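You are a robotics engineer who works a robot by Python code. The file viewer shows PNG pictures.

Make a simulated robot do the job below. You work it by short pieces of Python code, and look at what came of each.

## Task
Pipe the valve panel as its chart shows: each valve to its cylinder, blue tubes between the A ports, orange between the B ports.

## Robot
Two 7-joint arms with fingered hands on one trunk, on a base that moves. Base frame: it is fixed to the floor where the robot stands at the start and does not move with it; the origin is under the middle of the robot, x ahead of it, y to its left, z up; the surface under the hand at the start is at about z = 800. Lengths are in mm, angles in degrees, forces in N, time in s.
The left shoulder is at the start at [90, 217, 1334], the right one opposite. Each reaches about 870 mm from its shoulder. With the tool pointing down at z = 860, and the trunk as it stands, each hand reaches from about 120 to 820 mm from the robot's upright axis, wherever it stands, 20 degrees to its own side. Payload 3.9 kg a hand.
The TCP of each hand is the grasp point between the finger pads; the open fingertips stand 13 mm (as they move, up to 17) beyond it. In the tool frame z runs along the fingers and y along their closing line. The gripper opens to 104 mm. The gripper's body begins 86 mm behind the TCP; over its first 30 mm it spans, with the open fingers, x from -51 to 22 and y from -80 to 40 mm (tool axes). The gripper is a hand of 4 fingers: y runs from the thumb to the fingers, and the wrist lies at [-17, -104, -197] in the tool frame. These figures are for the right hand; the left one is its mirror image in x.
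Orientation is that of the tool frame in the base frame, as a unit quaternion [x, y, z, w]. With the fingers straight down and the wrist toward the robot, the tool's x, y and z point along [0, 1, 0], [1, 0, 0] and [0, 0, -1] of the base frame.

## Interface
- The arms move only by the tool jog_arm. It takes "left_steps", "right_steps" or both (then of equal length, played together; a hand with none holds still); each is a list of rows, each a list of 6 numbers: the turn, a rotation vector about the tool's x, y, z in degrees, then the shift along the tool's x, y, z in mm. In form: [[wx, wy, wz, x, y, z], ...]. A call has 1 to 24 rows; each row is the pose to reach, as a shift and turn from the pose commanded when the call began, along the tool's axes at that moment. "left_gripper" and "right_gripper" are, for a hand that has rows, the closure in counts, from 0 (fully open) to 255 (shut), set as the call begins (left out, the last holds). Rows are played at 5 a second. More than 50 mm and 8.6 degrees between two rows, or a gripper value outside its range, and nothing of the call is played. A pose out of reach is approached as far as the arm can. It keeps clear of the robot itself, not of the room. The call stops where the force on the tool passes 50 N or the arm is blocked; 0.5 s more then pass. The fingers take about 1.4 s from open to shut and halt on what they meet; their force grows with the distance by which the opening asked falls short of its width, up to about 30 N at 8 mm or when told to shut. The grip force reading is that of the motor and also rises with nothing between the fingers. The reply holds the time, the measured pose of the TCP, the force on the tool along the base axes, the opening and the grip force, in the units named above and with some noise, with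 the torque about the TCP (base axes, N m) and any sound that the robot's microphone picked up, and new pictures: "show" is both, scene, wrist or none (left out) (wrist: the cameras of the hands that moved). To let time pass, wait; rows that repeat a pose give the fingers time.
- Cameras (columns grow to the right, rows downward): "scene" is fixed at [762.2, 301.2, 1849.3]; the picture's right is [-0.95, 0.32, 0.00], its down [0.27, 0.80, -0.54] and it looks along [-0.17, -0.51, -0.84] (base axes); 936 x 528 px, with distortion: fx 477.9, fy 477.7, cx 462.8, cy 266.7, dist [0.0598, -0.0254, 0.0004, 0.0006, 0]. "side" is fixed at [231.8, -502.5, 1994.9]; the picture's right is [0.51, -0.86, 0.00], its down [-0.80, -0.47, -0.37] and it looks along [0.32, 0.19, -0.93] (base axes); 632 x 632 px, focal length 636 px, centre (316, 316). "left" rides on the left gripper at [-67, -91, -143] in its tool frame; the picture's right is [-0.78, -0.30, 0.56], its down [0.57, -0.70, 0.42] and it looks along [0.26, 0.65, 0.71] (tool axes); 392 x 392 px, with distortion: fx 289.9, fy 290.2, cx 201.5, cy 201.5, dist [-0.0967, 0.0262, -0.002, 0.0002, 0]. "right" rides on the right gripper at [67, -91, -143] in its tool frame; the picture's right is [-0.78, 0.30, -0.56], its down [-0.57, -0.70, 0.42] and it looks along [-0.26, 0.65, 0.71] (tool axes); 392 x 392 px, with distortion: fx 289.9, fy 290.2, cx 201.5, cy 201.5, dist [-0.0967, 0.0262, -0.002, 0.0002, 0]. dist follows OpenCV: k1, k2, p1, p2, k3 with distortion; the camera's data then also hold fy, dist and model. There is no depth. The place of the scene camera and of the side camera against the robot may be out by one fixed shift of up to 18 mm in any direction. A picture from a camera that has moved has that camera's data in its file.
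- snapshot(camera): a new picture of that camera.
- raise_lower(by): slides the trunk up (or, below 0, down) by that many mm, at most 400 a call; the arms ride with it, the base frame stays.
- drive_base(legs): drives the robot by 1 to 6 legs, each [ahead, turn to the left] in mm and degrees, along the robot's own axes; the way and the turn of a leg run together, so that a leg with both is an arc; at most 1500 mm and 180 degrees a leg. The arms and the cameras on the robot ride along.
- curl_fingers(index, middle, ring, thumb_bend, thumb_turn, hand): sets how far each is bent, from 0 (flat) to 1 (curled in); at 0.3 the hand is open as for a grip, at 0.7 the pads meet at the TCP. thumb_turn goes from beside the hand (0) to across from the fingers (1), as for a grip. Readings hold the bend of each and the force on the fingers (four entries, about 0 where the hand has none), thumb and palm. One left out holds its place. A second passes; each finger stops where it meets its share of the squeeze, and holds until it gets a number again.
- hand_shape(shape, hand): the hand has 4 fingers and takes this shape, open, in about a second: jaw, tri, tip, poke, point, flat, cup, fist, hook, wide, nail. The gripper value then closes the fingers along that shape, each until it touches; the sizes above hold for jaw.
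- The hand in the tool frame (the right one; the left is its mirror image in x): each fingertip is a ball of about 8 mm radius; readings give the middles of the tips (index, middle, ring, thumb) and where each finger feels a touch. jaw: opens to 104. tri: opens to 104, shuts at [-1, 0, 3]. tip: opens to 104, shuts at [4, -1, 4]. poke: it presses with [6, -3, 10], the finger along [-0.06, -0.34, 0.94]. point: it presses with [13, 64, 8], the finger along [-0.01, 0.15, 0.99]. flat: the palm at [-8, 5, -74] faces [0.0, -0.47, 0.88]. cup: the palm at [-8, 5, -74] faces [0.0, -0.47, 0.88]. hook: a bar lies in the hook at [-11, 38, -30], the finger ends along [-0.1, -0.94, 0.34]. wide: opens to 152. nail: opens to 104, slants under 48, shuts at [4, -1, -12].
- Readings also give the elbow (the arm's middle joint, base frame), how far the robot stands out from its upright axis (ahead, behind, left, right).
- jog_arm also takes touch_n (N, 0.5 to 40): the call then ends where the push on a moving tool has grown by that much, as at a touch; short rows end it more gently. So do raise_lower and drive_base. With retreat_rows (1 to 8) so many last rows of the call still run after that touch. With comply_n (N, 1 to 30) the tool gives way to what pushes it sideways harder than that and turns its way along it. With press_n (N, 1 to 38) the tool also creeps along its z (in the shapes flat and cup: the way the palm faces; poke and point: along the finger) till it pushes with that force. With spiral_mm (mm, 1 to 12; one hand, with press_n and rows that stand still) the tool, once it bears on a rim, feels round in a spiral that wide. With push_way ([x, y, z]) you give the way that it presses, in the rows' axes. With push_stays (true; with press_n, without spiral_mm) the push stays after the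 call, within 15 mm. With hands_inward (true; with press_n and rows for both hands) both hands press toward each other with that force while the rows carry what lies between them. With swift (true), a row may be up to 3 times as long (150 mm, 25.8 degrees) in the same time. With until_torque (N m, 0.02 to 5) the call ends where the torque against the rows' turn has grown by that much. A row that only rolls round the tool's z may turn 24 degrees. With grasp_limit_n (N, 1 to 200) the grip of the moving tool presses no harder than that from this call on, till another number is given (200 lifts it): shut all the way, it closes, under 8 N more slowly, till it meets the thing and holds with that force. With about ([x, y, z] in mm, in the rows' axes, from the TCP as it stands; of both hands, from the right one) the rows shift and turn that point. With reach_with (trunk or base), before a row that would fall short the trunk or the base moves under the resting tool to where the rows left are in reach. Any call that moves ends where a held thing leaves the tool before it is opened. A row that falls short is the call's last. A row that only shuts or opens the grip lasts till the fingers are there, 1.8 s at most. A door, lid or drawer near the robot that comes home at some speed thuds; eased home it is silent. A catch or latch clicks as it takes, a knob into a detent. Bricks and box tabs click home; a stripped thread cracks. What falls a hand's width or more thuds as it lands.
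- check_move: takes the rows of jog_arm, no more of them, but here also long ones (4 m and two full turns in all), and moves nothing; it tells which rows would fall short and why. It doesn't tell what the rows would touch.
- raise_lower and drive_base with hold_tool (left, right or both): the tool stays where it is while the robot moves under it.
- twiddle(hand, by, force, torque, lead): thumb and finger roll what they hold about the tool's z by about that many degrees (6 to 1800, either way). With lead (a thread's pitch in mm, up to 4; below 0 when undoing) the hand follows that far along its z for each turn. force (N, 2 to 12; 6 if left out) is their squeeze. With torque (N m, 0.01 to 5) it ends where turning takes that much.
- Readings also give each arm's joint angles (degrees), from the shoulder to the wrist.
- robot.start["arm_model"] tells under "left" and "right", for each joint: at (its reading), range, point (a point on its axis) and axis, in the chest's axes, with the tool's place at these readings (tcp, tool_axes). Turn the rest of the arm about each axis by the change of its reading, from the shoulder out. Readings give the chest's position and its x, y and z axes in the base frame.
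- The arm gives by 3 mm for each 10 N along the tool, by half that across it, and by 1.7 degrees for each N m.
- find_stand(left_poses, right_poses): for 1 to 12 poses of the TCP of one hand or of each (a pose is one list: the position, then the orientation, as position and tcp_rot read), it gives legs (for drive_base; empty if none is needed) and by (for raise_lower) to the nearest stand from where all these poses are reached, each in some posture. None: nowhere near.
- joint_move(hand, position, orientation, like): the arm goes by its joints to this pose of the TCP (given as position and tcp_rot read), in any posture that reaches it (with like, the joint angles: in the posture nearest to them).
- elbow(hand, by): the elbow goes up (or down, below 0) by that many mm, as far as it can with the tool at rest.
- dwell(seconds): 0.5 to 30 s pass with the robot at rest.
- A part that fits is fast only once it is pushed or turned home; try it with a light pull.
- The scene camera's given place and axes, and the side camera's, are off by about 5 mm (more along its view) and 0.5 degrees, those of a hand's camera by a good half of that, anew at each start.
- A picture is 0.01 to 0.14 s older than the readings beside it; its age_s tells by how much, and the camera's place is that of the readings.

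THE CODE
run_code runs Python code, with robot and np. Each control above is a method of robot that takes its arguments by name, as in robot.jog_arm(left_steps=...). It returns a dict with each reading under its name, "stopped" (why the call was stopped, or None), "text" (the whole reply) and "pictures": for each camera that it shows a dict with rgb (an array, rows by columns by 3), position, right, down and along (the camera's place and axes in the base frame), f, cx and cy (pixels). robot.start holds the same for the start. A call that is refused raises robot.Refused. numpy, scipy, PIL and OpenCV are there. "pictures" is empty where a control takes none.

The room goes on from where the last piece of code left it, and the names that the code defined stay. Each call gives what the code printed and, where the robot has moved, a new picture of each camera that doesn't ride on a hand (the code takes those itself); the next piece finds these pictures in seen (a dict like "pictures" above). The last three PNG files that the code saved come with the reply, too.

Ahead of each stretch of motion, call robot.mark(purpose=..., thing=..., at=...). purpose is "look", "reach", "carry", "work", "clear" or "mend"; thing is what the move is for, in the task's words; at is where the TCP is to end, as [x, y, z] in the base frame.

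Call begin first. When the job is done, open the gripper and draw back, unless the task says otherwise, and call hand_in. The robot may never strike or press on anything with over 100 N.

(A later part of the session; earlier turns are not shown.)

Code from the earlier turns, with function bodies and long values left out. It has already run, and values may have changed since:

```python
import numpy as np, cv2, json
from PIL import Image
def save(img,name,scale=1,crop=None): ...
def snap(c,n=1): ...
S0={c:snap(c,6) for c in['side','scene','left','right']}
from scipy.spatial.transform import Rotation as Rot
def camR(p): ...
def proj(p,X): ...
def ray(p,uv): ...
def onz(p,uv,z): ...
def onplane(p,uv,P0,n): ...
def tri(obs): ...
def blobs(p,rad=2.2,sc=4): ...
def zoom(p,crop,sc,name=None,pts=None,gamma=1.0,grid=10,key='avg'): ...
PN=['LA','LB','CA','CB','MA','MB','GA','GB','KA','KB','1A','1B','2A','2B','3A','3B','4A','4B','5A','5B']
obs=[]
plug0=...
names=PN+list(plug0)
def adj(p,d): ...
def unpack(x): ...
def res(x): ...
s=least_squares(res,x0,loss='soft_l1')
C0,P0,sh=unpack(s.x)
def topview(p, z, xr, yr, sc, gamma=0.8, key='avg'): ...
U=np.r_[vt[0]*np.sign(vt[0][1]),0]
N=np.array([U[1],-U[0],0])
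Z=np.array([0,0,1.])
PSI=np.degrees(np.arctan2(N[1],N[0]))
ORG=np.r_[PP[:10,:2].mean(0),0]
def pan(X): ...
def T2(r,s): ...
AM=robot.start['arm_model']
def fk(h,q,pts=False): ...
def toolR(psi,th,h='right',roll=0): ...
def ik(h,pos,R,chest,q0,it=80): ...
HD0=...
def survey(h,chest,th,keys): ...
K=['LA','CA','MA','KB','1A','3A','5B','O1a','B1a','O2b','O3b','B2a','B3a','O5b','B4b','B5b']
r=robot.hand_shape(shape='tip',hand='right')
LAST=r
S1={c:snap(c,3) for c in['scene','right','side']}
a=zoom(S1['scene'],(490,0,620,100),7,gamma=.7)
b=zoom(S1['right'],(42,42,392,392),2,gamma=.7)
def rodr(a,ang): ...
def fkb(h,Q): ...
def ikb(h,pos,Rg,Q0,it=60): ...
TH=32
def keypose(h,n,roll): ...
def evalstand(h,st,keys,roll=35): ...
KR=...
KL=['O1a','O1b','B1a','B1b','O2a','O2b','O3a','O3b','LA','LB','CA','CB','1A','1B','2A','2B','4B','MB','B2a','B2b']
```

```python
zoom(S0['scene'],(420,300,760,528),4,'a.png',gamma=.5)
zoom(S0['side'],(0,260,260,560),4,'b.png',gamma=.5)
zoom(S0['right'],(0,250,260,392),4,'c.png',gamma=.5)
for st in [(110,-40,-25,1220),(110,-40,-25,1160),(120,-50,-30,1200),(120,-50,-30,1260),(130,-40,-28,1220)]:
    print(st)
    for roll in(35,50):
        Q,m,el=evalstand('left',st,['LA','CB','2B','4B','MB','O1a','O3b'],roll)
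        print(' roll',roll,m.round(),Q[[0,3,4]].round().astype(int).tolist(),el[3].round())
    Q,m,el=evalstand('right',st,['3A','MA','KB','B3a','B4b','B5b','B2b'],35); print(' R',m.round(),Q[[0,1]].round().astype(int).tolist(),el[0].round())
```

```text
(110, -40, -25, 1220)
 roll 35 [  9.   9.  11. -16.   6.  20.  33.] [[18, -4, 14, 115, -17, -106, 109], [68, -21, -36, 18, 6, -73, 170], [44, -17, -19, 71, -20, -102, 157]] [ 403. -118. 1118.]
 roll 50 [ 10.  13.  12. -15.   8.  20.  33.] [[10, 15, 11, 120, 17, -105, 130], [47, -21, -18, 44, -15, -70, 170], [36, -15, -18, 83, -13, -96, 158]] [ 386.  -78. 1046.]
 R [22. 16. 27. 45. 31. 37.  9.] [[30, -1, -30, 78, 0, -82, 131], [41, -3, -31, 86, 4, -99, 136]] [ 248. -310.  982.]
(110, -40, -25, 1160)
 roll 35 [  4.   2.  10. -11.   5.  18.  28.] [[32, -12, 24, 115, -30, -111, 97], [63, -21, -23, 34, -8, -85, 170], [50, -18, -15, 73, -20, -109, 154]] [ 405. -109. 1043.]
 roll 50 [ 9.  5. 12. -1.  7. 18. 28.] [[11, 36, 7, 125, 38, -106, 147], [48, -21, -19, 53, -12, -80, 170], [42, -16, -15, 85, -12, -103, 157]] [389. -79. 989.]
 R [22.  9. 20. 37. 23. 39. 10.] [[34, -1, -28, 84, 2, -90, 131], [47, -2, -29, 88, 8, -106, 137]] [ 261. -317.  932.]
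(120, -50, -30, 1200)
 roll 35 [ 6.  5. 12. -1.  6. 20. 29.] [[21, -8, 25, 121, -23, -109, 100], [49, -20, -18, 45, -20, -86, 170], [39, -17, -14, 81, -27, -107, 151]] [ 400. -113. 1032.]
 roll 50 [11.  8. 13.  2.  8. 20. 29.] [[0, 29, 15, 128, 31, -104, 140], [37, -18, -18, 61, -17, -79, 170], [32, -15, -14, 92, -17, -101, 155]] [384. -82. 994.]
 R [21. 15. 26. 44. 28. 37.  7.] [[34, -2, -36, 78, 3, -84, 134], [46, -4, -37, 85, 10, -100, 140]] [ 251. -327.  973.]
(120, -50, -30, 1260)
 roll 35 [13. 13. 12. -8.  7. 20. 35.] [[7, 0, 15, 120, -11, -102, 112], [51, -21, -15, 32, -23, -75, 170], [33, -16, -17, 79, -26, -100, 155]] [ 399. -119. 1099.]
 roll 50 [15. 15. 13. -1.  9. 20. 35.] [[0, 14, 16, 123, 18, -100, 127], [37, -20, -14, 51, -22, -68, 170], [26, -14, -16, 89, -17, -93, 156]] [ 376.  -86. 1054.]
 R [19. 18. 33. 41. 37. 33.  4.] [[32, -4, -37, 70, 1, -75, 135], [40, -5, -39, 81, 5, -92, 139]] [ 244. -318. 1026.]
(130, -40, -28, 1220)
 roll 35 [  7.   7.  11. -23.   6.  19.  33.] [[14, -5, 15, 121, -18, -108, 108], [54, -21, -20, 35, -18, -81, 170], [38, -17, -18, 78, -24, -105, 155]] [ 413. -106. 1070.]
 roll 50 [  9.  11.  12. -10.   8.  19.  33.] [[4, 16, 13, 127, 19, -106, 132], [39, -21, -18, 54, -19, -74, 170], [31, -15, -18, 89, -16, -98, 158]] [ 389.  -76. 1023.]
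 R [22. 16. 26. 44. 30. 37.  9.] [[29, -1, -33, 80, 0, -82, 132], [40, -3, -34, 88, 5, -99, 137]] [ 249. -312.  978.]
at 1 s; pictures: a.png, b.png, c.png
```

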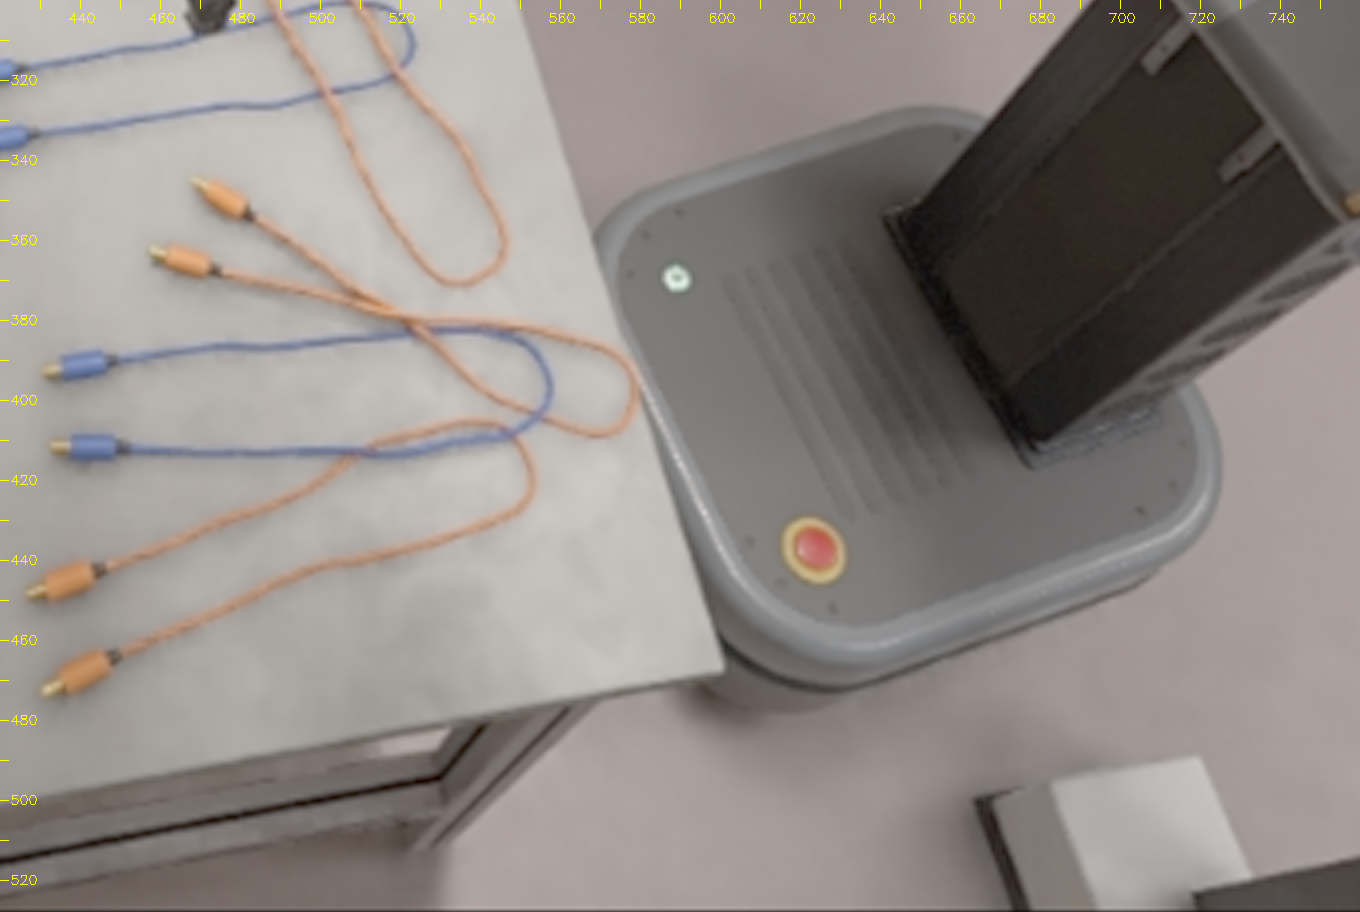

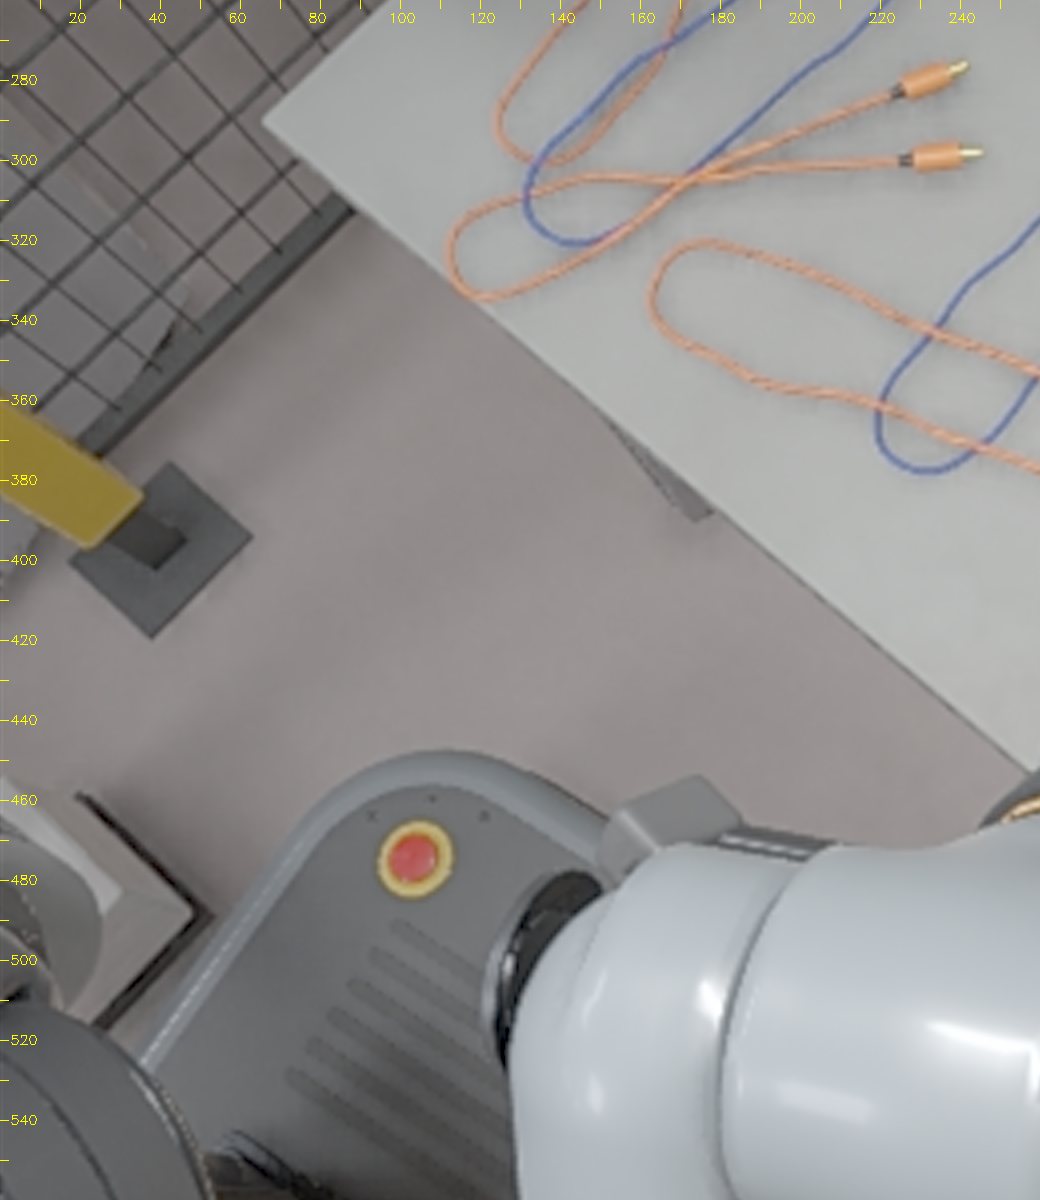

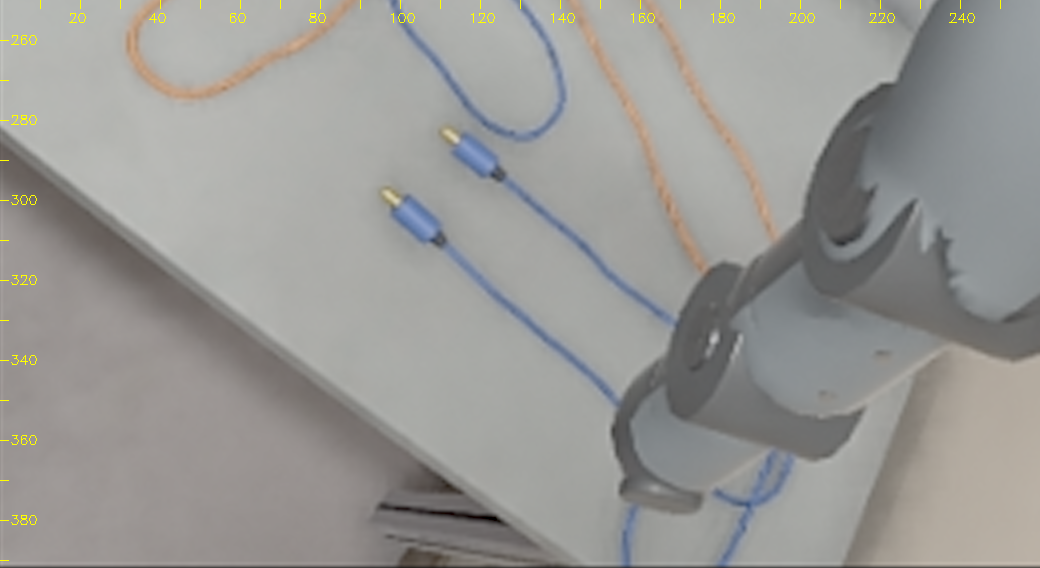

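```python
from scipy.interpolate import CubicSpline, PchipInterpolator
from scipy.spatial.transform import RotationSpline, Slerp
def pose(h,r=None):
    r=r or LAST; return np.array(r[h+'_position'],float),Rot.from_quat(r[h+'_tcp_rot']).as_matrix()
def rel(h,poses):
    p0,R0=pose(h)
    return [[round(float(v),3) for v in np.r_[np.degrees(Rot.from_matrix(R0.T@R).as_rotvec()),R0.T@(p-p0)]] for p,R in poses]
def angles(R,h):
    # heading, pitch, roll of the plug line for a tool orientation (plug line pitched TH in the tool)
    sg=1 if h=='right' else -1
    a=R@np.array([sg*np.cos(np.radians(TH)),0,np.sin(np.radians(TH))])
    return a
def path(h,wps,v=42,w=7.8,n=None,start=None,ease=True):
    P=[start or pose(h)]+list(wps)
    ps=np.array([p for p,R in P]); Rs=Rot.from_matrix(np.array([R for p,R in P]))
    d=np.array([max(np.linalg.norm(ps[i+1]-ps[i])/v,np.degrees((Rs[i].inv()*Rs[i+1]).magnitude())/w,1e-3) for i in range(len(P)-1)])
    t=np.r_[0,np.cumsum(d)]
    f=PchipInterpolator(t,ps) if len(P)>2 else (lambda s: ps[0]+np.outer(s/t[-1],ps[1]-ps[0]))
    sl=Slerp(t,Rs)
    tt=np.linspace(0,t[-1],400); X=f(tt); RR=sl(tt)
    ds=np.maximum(np.linalg.norm(np.diff(X,axis=0),axis=1)/v,np.degrees((RR[:-1].inv()*RR[1:]).magnitude())/w)
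    S=np.r_[0,np.cumsum(ds+1e-9)]
    L=S[-1]
    if n is None: n=int(np.ceil(L+(1.2 if ease else 0)))
    n=max(n,1)
    wt=np.ones(n)
    if ease and n>=3: wt[0]=.6; wt[-1]=.4; 
    if ease and n>=5: wt[-2]=.8
    s=np.cumsum(wt)/wt.sum()*L
    ti=np.clip(np.interp(s,S,tt),0,t[-1])
    return list(zip(f(ti),sl(ti).as_matrix()))
HS=np.array([[5,20,3,8],[7,27,-15,10],[9,38,-38,11],[12,25,-80,13],[1,-20,3,8],[0,-32,-18,11],[0,-48,-48,14],[0,-45,-90,22],[-11,32,-30,11],[-11,8,-25,11],[-34,30,-40,11],[-33,5,-35,11],[-36,20,-80,15],[-5,5,-95,25],[-28,5,-95,23],[-15,-30,-120,36],[-17,-70,-153,44],[-17,-104,-197,56],[70,-98,-151,19],[40,-90,-160,14]],float)
def clear(h,poses):
    S=HS.copy(); 
    if h=='left': S[:,0]*=-1
    mt=(1e9,);mp=(1e9,)
    boxes=[((0,-255,820),(30,195,891)),((0,-385,950),(30,355,1010)),((30,-430,800),(45,430,1055)),((40,-250,1050),(90,200,1320))]
    for k,(p,R) in enumerate(poses):
        X=pan(p+S[:,:3]@R.T)
        d=X[:,2]-801-S[:,3]; mt=min(mt,(round(d.min(),1),k,int(d.argmin())))
        for lo,hi in boxes:
            d=np.linalg.norm(np.maximum(0,np.maximum(lo-X,X-hi)),axis=1)-S[:,3]; mp=min(mp,(round(d.min(),1),k,int(d.argmin())))
    return 'table',mt,'panel',mp
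LOG=[]
def brief(r,h):
    p,R=pose(h,r)
    print(f"t={r['t']} stop={r['stopped']} {h} pos={p} pan={pan(p)[0].round(1)} F={r[h+'_ft_force']} T={r[h+'_wrist_torque']} w={r[h+'_gripper_width']} gf={r[h+'_grip_force']} ff={r[h+'_finger forces']}")
    ft=r[h+'_fingertips']; print('   tips',ft[0],ft[3],'q',r[h+'_joint angles'],'chest z',r['chest position'][2])
    known=set(robot.start.keys())
    ex={k:v for k,v in r.items() if k not in known}
    if ex: print('   extra',ex)
def jog(h,poses,grip=None,quiet=False,**kw):
    global LAST
    a={h+'_steps':rel(h,poses)}
    if grip is not None: a[h+'_gripper']=int(grip)
    r=robot.jog_arm(**a,**kw); LAST=r; LOG.append({k:v for k,v in r.items() if k!='pictures'})
    if not quiet: brief(r,h)
    return r
def chk(h,poses):
    r=robot.check_move(**{h+'_steps':rel(h,poses)}); print('check:',r['text'],clear(h,poses)); return r
def mark(purpose,thing,at): robot.mark(purpose=purpose,thing=thing,at=[round(float(v),1) for v in at])
def PX(n,u,z): return ORG+n*N+u*U+z*Z
R1=toolR(-10,TH)
w=path('right',[(P0['O4a']+[-110,-20,230],toolR(30,20)),(P0['O4a']+[-25,4,60],R1)])
print(len(w)); chk('right',w)
for zc in(1312,1270,1230):
    print(zc,evalstand('right',(0,0,0,zc),KR)[1].round().astype(int).tolist())
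```

```text
15
check: right hand would fall short: row 11, 12, 13, 14, 15 (row 11: joint 1, 2, 7 at its end (1 is at the shoulder); short by 36.0 mm and 8.0 degrees; another posture of the arm reaches the last pose; with reach_with the robot looks for a place from which the rows are in reach)
right fingertips at the last pose, as now bent (base frame): [[635.0, -419.0, 872.0], [603.0, -352.0, 897.0], [583.0, -344.0, 896.0], [644.0, -301.0, 868.0]] ('table', (np.float64(57.2), 14, 4), 'panel', (np.float64(65.9), 14, 0))
1312 [26, 28, 30, 23, 15, 24, 30, 34, 32, 11, 44, 43, 22, 26, 36, 48, 54, 50, 5, -6, -6, 0, 17, 18]
1270 [26, 28, 30, 32, 26, 24, 29, 32, 35, 17, 46, 45, 25, 27, 46, 51, 53, 48, 21, 8, 8, 17, 18, 18]
1230 [27, 28, 30, 35, 33, 22, 25, 29, 31, 21, 48, 42, 25, 28, 53, 52, 51, 42, 31, 22, 17, 20, 18, 17]
at 1 s; pictures: scene, side
```

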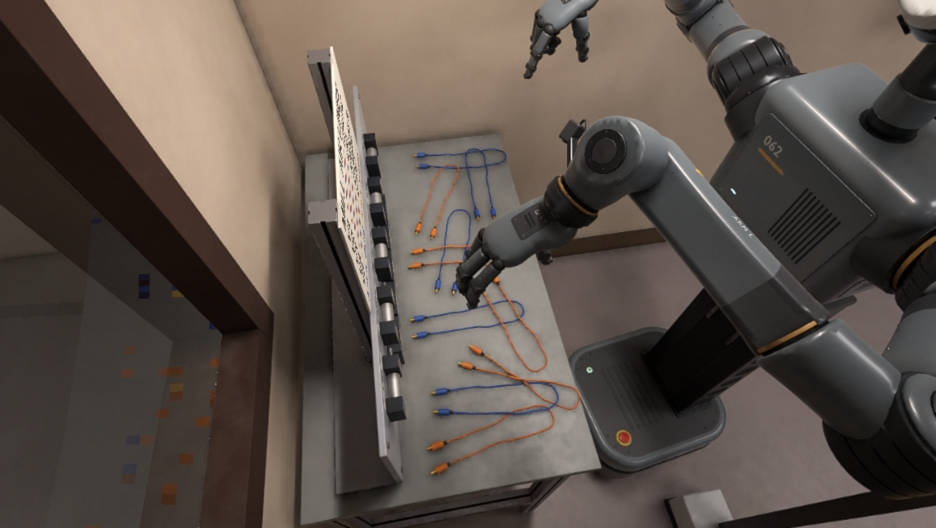

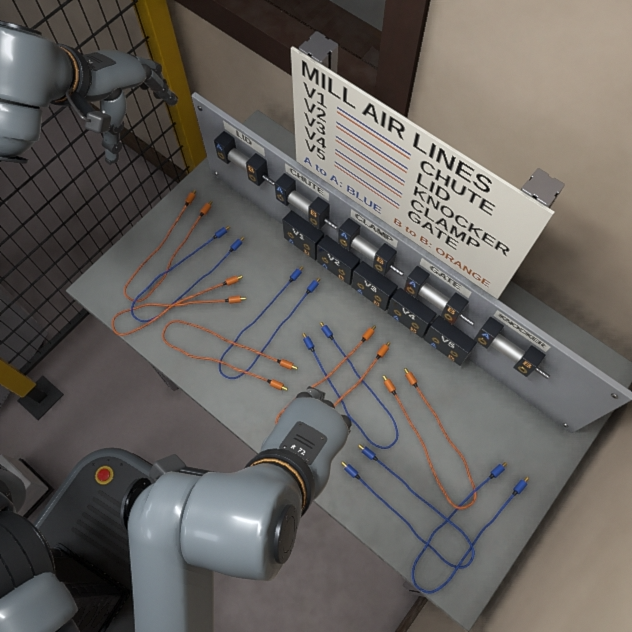

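```python
def family(h,p,R,st=None,n=300,seed=0):
    if st is None:
        cp=np.array(LAST['chest position']); Rc=np.array(LAST['chest axes']).T
    else:
        Rc=Rot.from_euler('z',st[2],degrees=True).as_matrix(); cp=np.array([st[0],st[1],st[3]])
    rg=np.array(AM[h]['range']); rs=np.random.RandomState(seed)
    Q=rs.uniform(rg[:,0],rg[:,1],(n,7)); lo,hi=rg[:,0]+1,rg[:,1]-1
    pos=np.tile(Rc.T@(p-cp),(n,1)); Rg=np.tile(Rc.T@R,(n,1,1))
    for k in range(70):
        ps,Rt,P,A=fkb(h,Q)
        e=np.c_[(pos-ps)/200,Rot.from_matrix(Rg@Rt.transpose(0,2,1)).as_rotvec()]
        J=np.concatenate([np.cross(A,ps[:,None]-P)/200,A],2).transpose(0,2,1)
        dq=np.einsum('nij,nj->ni',J.transpose(0,2,1)@np.linalg.inv(J@J.transpose(0,2,1)+1e-3*np.eye(6)),e)
        dq*=np.minimum(1,.3/np.abs(dq).max(1))[:,None]; Q=np.clip(Q+np.degrees(dq),lo,hi)
    ok=np.linalg.norm(e,axis=1)<.003
    return Q[ok],P[ok,3]@Rc.T+cp
def showfam(h,p,R,st=None,m=14):
    Q,E=family(h,p,R,st)
    for s in(-1,1):
        k=np.where(np.sign(Q[:,5])==s)[0]; k=k[np.argsort(Q[k,2])]
        for i in k[::max(1,len(k)//m)]: print('   ',Q[i].round().astype(int),E[i].round())
showfam('right',P0['O4a']+[-25,4,60],R1,(0,0,0,1240))
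for i in range(8,12):
    print(i,w[i][0].round(),robot.check_move(right_steps=rel('right',w[:i+1]))['text'][:200])
```

```text
[  99   46 -146   97   60  -59 -160] [ 353. -329. 1313.]
    [  81   58 -120   96   47  -73 -171] [ 322. -393. 1257.]
    [  81   58 -120   96   47  -73 -171] [ 322. -393. 1257.]
    [  81   58 -120   96   47  -73 -171] [ 321. -394. 1256.]
    [ 49  58 -78  93  28 -87 171] [ 269. -425. 1153.]
    [ 49  58 -78  93  28 -87 171] [ 269. -425. 1152.]
    [ 40  54 -64  91  20 -90 164] [ 251. -420. 1114.]
    [ 34  49 -55  89  13 -92 158] [ 238. -409. 1086.]
    [ 19  18 -18  81 -24 -88 130] [ 197. -298.  988.]
    [ 19   1   1  78 -43 -79 117] [ 195. -219.  976.]
    [ 21  -9  12  77 -54 -73 112] [ 200. -176.  982.]
    [ 25 -16  23  76 -62 -67 108] [ 207. -143.  994.]
    [ 28 -20  30  76 -67 -64 106] [ 212. -124. 1003.]
    [ 29 -22  33  76 -70 -62 106] [ 215. -117. 1008.]
    [ 29 -22  33  76 -70 -62 106] [ 215. -117. 1008.]
    [ 101   39 -146   75 -101   53   -3] [ 364. -297. 1316.]
    [  98   43 -140   76 -106   57   -4] [ 359. -315. 1309.]
    [  88   52 -120   77 -120   67   -8] [ 341. -363. 1279.]
    [  73   58  -97   79 -133   76  -15] [ 316. -399. 1235.]
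    [  58   59  -74   81 -145   83  -23] [ 291. -418. 1188.]
    [  55   59  -70   81 -147   84  -25] [ 286. -420. 1179.]
    [  42   54  -50   83 -159   89  -34] [ 262. -420. 1131.]
    [  38   52  -44   84 -163   90  -37] [ 254. -417. 1115.]
    [  38   52  -44   84 -163   90  -37] [ 254. -417. 1115.]
    [ 20  26  -7  89 163  91 -64] [ 202. -338. 1006.]
    [ 20  26  -7  89 163  91 -64] [ 202. -338. 1006.]
    [ 20  26  -7  89 163  91 -64] [ 202. -338. 1006.]
    [ 19  -8  22  94 133  75 -88] [ 191. -188.  976.]
    [ 24 -19  34  96 124  67 -95] [ 200. -134.  993.]
    [ 26 -22  38  96 121  64 -97] [ 204. -121. 1000.]
    [ 102  -22  145   98   76   10 -109] [ 325.  -47. 1236.]
8 [ 554. -383. 1030.] every row is in reach
right fingertips at the last pose, as now bent (base frame): [[592.0, -429.0, 1032.0], [530.0, -392.0, 1065.0], [509.0, -399.0, 1067.0], [525.0, -330.0, 1029.0]]
9 [ 572. -379. 1000.] every row is in reach
right fingertips at the last pose, as now bent (base frame): [[604.0, -429.0, 1002.0], [546.0, -385.0, 1033.0], [525.0, -389.0, 1035.0], [551.0, -323.0, 998.0]]
10 [ 589. -374.  969.] right hand would fall short: row 11 (row 11: joint 1, 2, 7 at its end (1 is at the shoulder); short by 36.0 mm and 8.0 degrees; another posture of the arm reaches the last pose; with reach_with the ro
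11 [ 605. -370.  938.] right hand would fall short: row 11, 12 (row 11: joint 1, 2, 7 at its end (1 is at the shoulder); short by 36.0 mm and 8.0 degrees; another posture of the arm reaches the last pose; with reach_with th
at 1 s; pictures: scene, side
```

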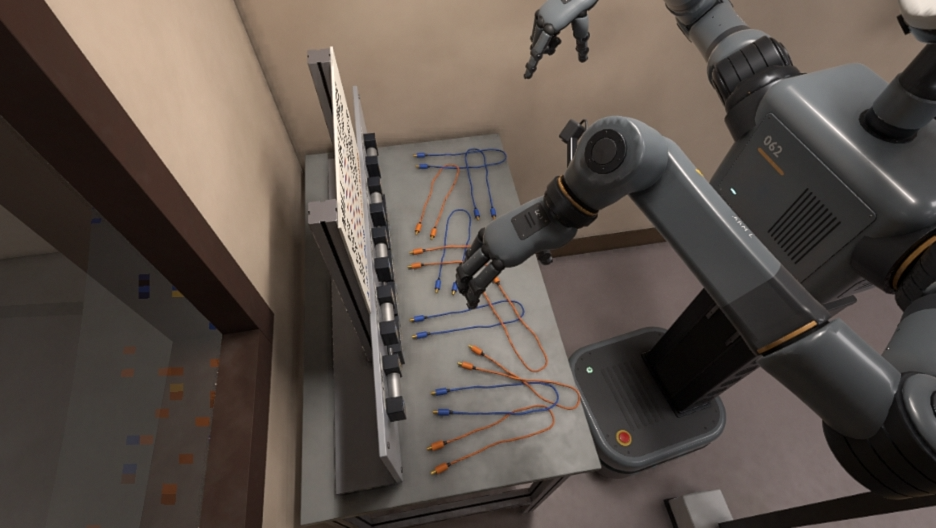

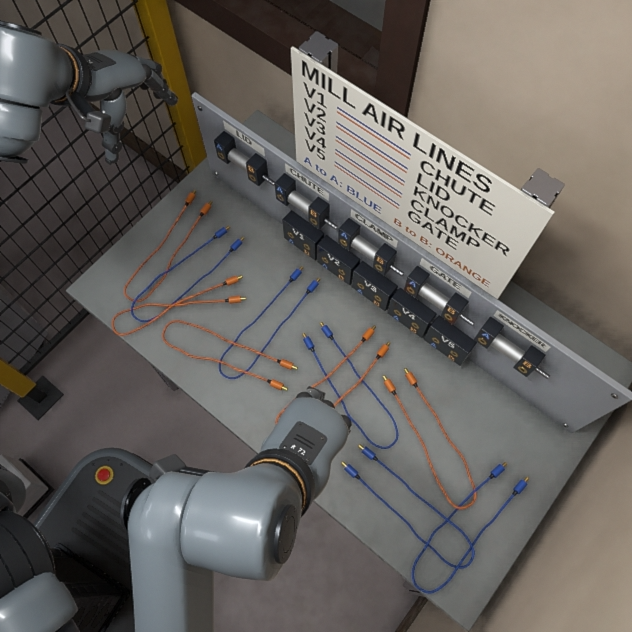

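```python
def worldfk(h,Q,r=None):
    r=r or LAST; cp=np.array(r['chest position']); Rc=np.array(r['chest axes']).T
    ps,Rt,P,A=fkb(h,np.atleast_2d(np.array(Q,float)))
    return ps@Rc.T+cp, Rc@Rt, P@Rc.T+cp
mark('reach','orange tube plug',P0['O4a'])
LAST=robot.raise_lower(by=-72); brief(LAST,'right')
tgt=P0['O4a']+[-45,7,95]
Q,E=family('right',tgt,R1); like=np.array([15,15,-10,88,-28,-88,128.])
qg=Q[np.argmin(np.abs(Q-like).sum(1))]; print(qg.round())
q0=np.array(LAST['right_joint angles'])
ps,Rs,Pj=worldfk('right',np.linspace(q0,qg,11))
print(np.c_[ps,Pj[:,3],Pj[:,5]].round()); print(clear('right',list(zip(ps,Rs))))
```

```text
t=2.3 stop=None right pos=[ 329.  -415.7 1208.9] pan=[-372.1 -174.3 1208.9] F=[-0.2, -0.6, 0.1] T=[0.01, -0.03, -0.02] w=98.1 gf=0.0 ff=[0.0, 0.0, 0.0, 0.1, 0.0, 0.1]
   tips [11.8, 58.1, 3.4] [0.8, -59.7, 1.1] q [-41.1, 65.4, 78.3, 143.8, 96.2, -90.5, 23.6] chest z 1241.7
[ 16.  11. -10.  89. -32. -90. 120.]
[[ 328. -415. 1207.  -52. -485. 1189.  223. -432. 1404.]
 [ 346. -474. 1192.  -46. -477. 1153.  225. -483. 1379.]
 [ 361. -527. 1159.  -34. -466. 1118.  232. -524. 1342.]
 [ 376. -566. 1112.  -16. -452. 1084.  248. -551. 1294.]
 [ 394. -588. 1055.    6. -435. 1053.  274. -562. 1241.]
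 [ 417. -590.  997.   32. -414. 1027.  309. -554. 1189.]
 [ 447. -574.  944.   61. -390. 1005.  353. -526. 1141.]
 [ 483. -540.  904.   92. -363.  989.  401. -478. 1102.]
 [ 524. -492.  882.  124. -333.  978.  448. -412. 1076.]
 [ 569. -431.  881.  154. -301.  974.  488. -329. 1062.]
 [ 614. -357.  903.  183. -267.  976.  515. -234. 1061.]]
('table', (np.float64(68.4), 8, 0), 'panel', (np.float64(86.9), 10, 0))
at 2 s; pictures: scene, side
```

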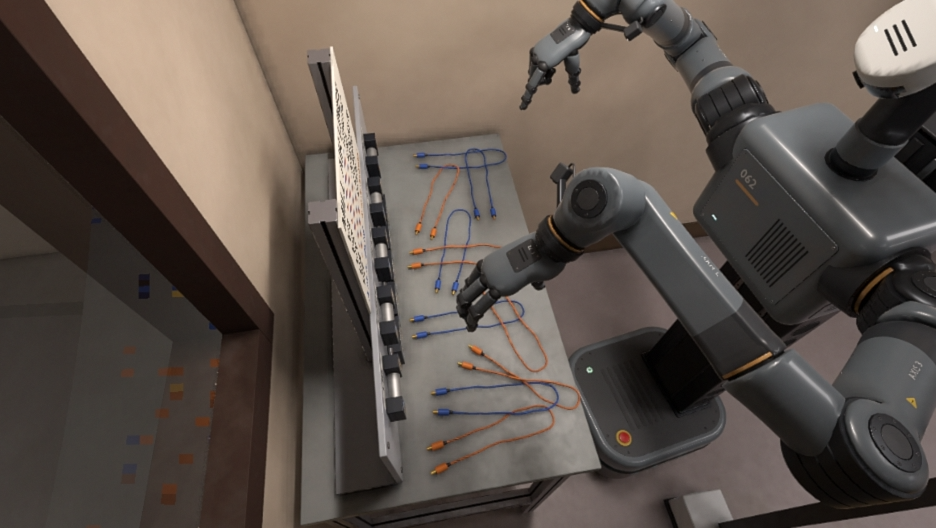

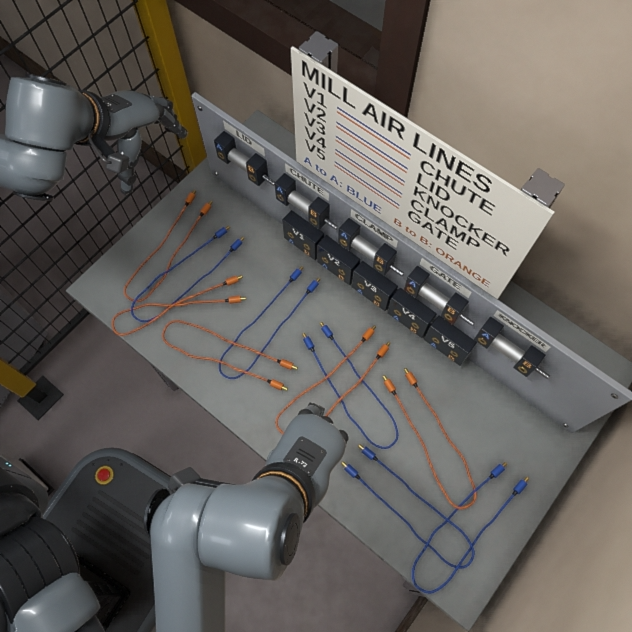

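```python
for name,wps in {'straight':[(tgt,R1)],
 'down first':[(np.array([450,-410,1000.]),toolR(70,20)),(tgt,R1)],
 'down first2':[(np.array([480,-400,980.]),toolR(45,30)),(tgt,R1)],
 'fwd first':[(np.array([520,-400,1080.]),toolR(60,30)),(tgt,R1)]}.items():
    w=path('right',wps); print(name,len(w),robot.check_move(right_steps=rel('right',w))['text'][:220].split('\n')[0])
S2={c:snap(c,3) for c in['right','left']}
```

```text
straight 15 right hand would fall short: row 1, 2, 3, 4, 5, 6, 7, 8, 9, 10, 11, 12, 13, 14, 15 (row 1: joint 1, 4 at its end (1 is at the shoulder); short by 9.0 mm and 2.0 degrees; another posture of the arm reaches the last pose; 
down first 18 right hand would fall short: row 2 (row 2: joint 1, 4 at its end (1 is at the shoulder); short by 20.0 mm and 2.0 degrees; another posture of the arm reaches the last pose; with reach_with the robot looks for a place fro
down first2 16 right hand would fall short: row 1, 2, 3, 4, 5, 6 (row 1: joint 1, 4 at its end (1 is at the shoulder); short by 11.0 mm and 2.0 degrees; another posture of the arm reaches the last pose; with reach_with the robot looks 
fwd first 17 every row is in reach
at 2 s; pictures: scene, side
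```

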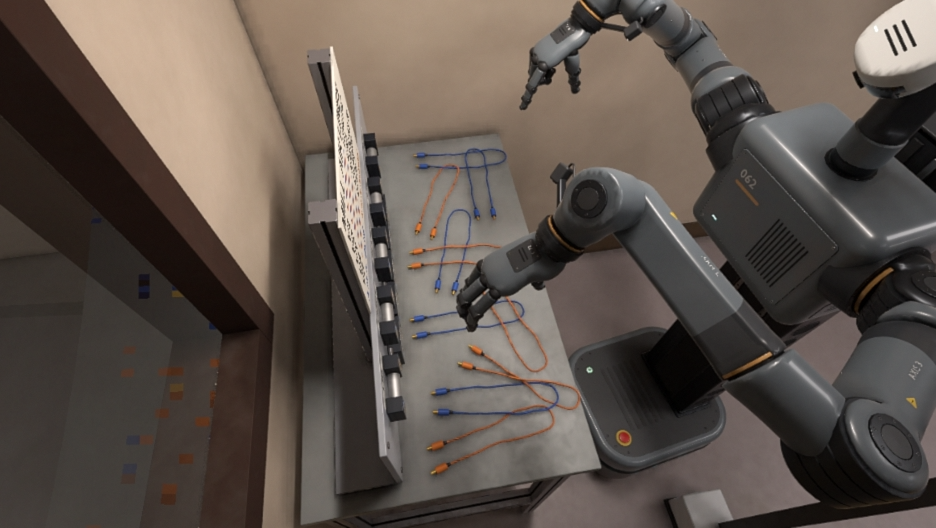

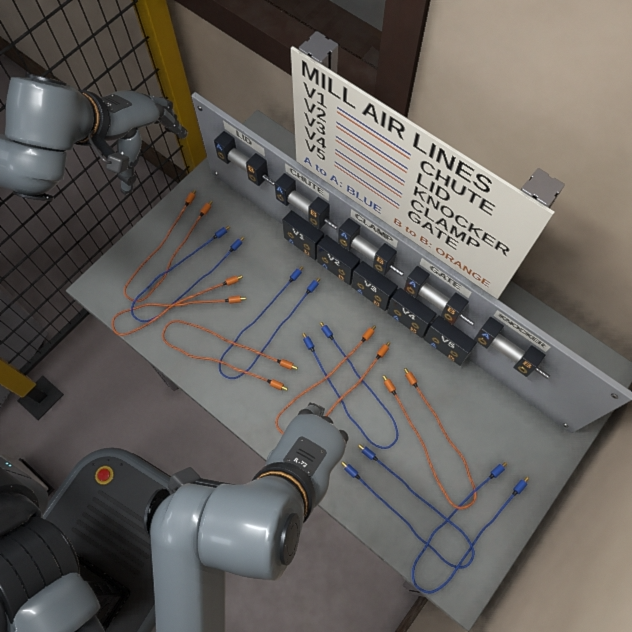

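```python
VIEWS=[]
def look(h,n=3,keep=True):
    p=snap(h,n); p['hand']=h; p['tcp']=pose(h); p['tips']=LAST[h+'_fingertips']
    if keep: VIEWS.append(p)
    return p
w=path('right',[(np.array([520,-400,1080.]),toolR(60,30)),(tgt,R1)])
mark('reach','orange tube plug',tgt)
r=jog('right',w,grip=185)
V=look('right')
print(pose('right')[0]-tgt,np.degrees(Rot.from_matrix(R1.T@pose('right')[1]).as_rotvec()), r['right_elbow'])
zoom(V,(0,0,392,392),3,'a.png',pts=proj(V,np.array([P0[n] for n in names])),gamma=.7);
```

```text
t=6.1 stop=None right pos=[ 613.3 -355.8  901.9] pan=[-100.   -72.3  901.9] F=[-0.6, -0.9, -0.4] T=[-0.02, 0.01, -0.01] w=28.7 gf=0.0 ff=[0.0, 0.1, 0.1, 0.0, 0.0, 0.0]
   tips [9.4, 21.6, 4.1] [-0.2, -23.5, 3.2] q [26.4, 47.4, -44.4, 97.0, 6.7, -97.9, 151.6] chest z 1243.0
   extra {"right joints allow a turn about the tool's z of": [110.0, -120.0]}
[-0.39115282  1.09085677 -1.34242268] [-0.08039334  0.07571745 -0.10939024] [213.1, -408.7, 1064.7]
at 6 s; pictures: scene, side, a.png
```

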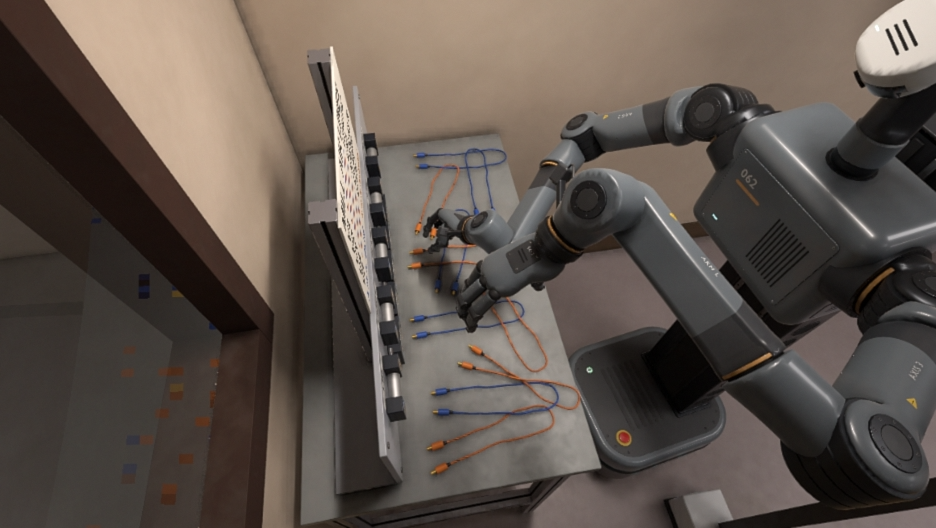

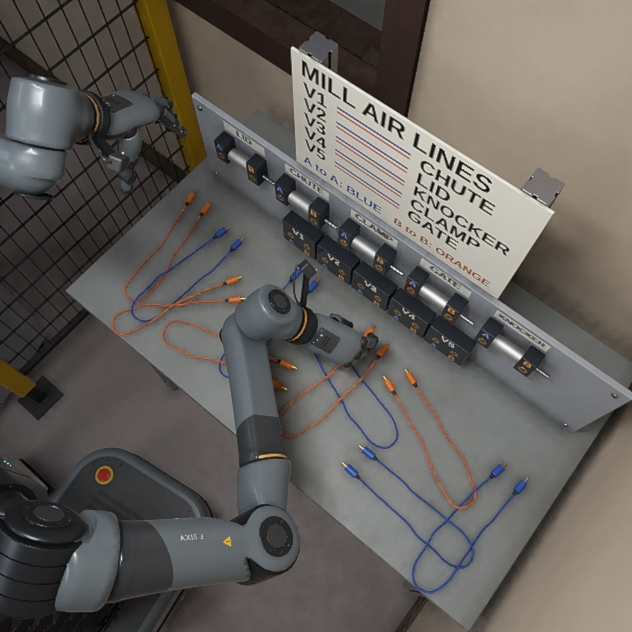

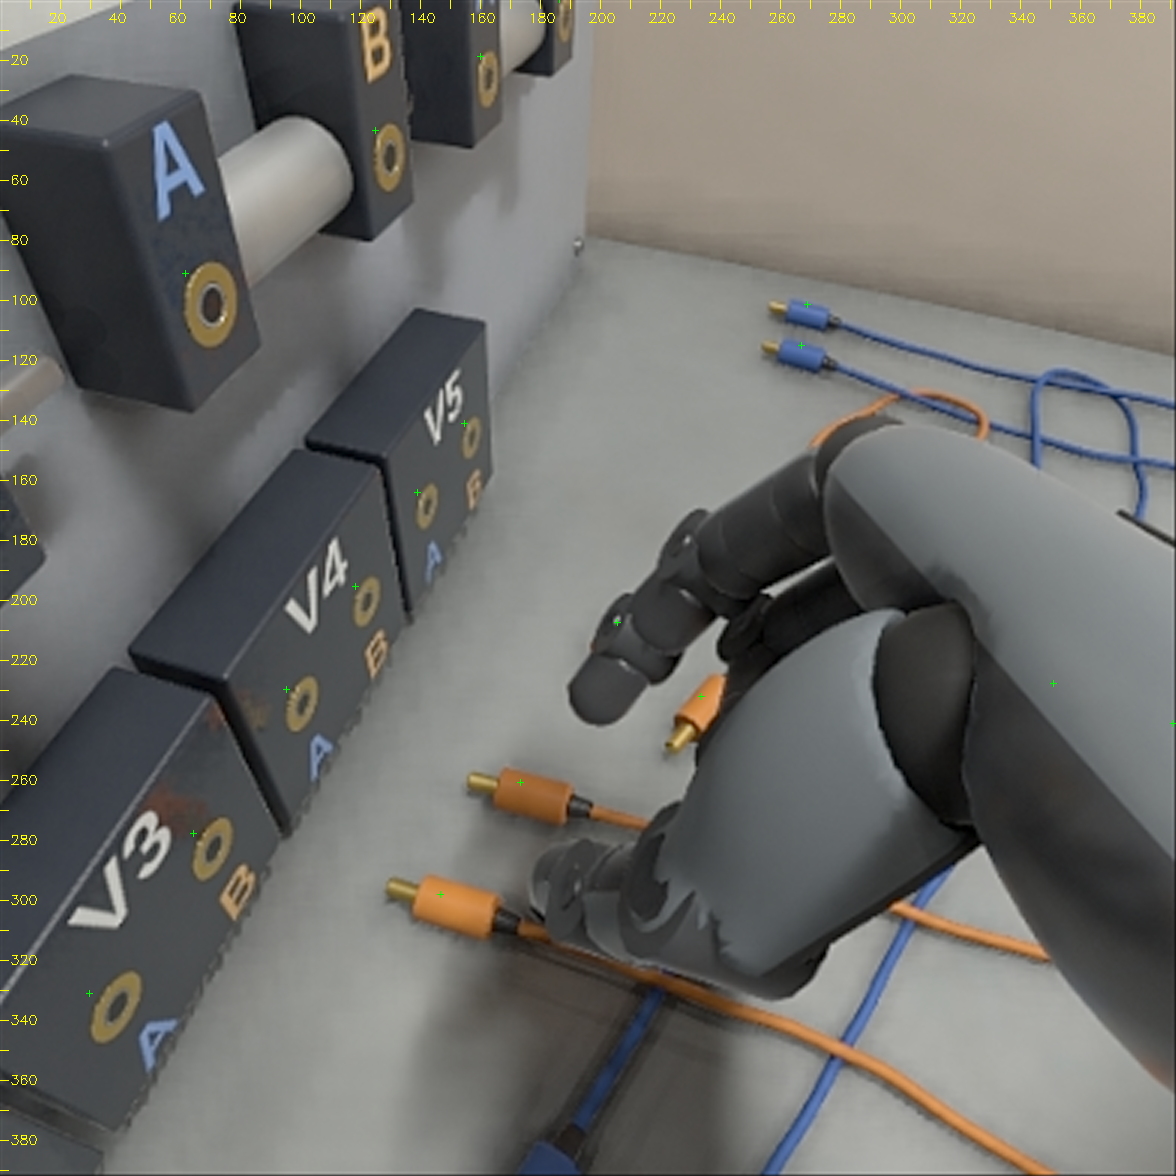

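```python
def yel(p):
    if 'yel' not in p:
        a=p['avg']; p['yel']=((a[...,0]+a[...,1])/2-a[...,2]).astype(np.float32)
    return p['yel']
def findring(p,X,search=8,ro=7.5,ri=3.8):
    # returns pixel of ring centre near the projection of X, and a score
    uv0=proj(p,X)[0]; A=np.c_[proj(p,X+U)[0]-uv0,proj(p,X+Z)[0]-uv0]
    if abs(np.linalg.det(A))<1e-3: return uv0,0
    Ai=np.linalg.inv(A); ext=np.linalg.norm(A,axis=1)*(ro+2.5)+1; sc=4
    hx,hy=np.ceil(ext*sc).astype(int); gx,gy=np.meshgrid(np.arange(-hx,hx+1)/sc,np.arange(-hy,hy+1)/sc)
    rr=np.hypot(Ai[0,0]*gx+Ai[0,1]*gy,Ai[1,0]*gx+Ai[1,1]*gy)
    T=cv2.GaussianBlur(((rr<ro)&(rr>ri)).astype(np.float32),(0,0),.7*sc)
    s=int(search*sc); gx,gy=np.meshgrid(np.arange(-hx-s,hx+s+1)/sc+uv0[0],np.arange(-hy-s,hy+s+1)/sc+uv0[1])
    I=cv2.remap(yel(p),gx.astype(np.float32),gy.astype(np.float32),cv2.INTER_CUBIC,borderMode=cv2.BORDER_REPLICATE)
    M=cv2.matchTemplate(I,T,cv2.TM_CCOEFF_NORMED); _,mx,_,(i,j)=cv2.minMaxLoc(M)
    if min(i,j)==0 or max(i,j)==2*s: return uv0,0
    dx=.5*(M[j,i-1]-M[j,i+1])/(M[j,i-1]-2*M[j,i]+M[j,i+1]); dy=.5*(M[j-1,i]-M[j+1,i])/(M[j-1,i]-2*M[j,i]+M[j+1,i])
    uv=uv0+(np.array([i+dx,j+dy])-s)/sc
    H,W=p['avg'].shape[:2]
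    if uv[0]<ext[0]*.7 or uv[1]<ext[1]*.7 or uv[0]>W-ext[0]*.7 or uv[1]>H-ext[1]*.7: return uv,0
    return uv,mx
UN=dict(zip(PN,[340,260,190,110,40,-40,-110,-190,-260,-340,201,159,111,69,21,-21,-69,-111,-159,-201]))
CAL={'side':s.x[0:6].copy(),'scene':s.x[6:12].copy(),'left':np.zeros(6),'right':np.zeros(6)}
def camfix(p,d=None,e=None):
    c=p.get('hand',p.get('name')); d=CAL[c] if d is None else d
    if c in('side','scene'): return adj(p,d)
    Rt=p['tcp'][1]; dd=np.r_[Rt@d[:3],Rt@d[3:]]
    if e is not None: dd=dd+e
    return adj(p,dd)
for c in('side','scene'): S0[c]['name']=c
for c in('left','right'): S0[c]['hand']=c; S0[c]['tcp']=pose(c,robot.start)
OB=[]  # (view, name, uv, sigma)
for c,n,uv,sg in obs: OB.append((S0[c],n,uv,sg))
PORT={n:P0[n].copy() for n in PN}; PLUG={n:P0[n].copy() for n in plug0}
def addrings(p,search=6,thr=.8,skip=(),show=True,store=True):
    q=camfix(p); out={}
    for n in PN:
        if n in skip: continue
        X=PORT[n]; c=(X-q['position'])@camR(q)
        if c[2]<30 or np.hypot(c[0],c[1])/c[2]>1.1: continue
        if (X-q['position'])@N/np.linalg.norm(X-q['position'])<.1: continue
        uv0=proj(q,X)[0]
        if uv0.min()<0 or uv0.max()>392: continue
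        uv,sc=findring(q,X,search)
        if show: print('  ring',n,uv.round(1),'d',(uv-uv0).round(1),round(sc,2),'OK' if sc>thr else '')
        if sc>thr:
            out[n]=uv
            if store: OB.append((p,n,uv,.3))
    return out
rg_=addrings(V,14,.75)
zoom(V,(0,0,392,392),3,'a.png',pts=np.array(list(rg_.values())),gamma=.7);
zoom(V,(110,230,250,330),10,'b.png',gamma=.7);
```

```text
ring GA [ 70.2 101.3] d [ 8.6 10.4] 0.97 OK
  ring GB [129.6  52.1] d [4.5 8.7] 0.96 OK
  ring KA [162.5  26. ] d [2.7 7.4] 0.95 OK
  ring 3A [ 38.4 335.5] d [8.7 4.4] 0.89 OK
  ring 3B [ 70.5 282.7] d [6.2 4.9] 0.87 OK
  ring 4A [100.6 234.3] d [5.2 4.6] 0.92 OK
  ring 4B [122.1 200.2] d [3.7 4.7] 0.92 OK
  ring 5A [142.2 168.6] d [3.  4.8] 0.95 OK
  ring 5B [156.9 145.7] d [2.2 4.7] 0.95 OK
at 6 s; pictures: a.png, b.png
```

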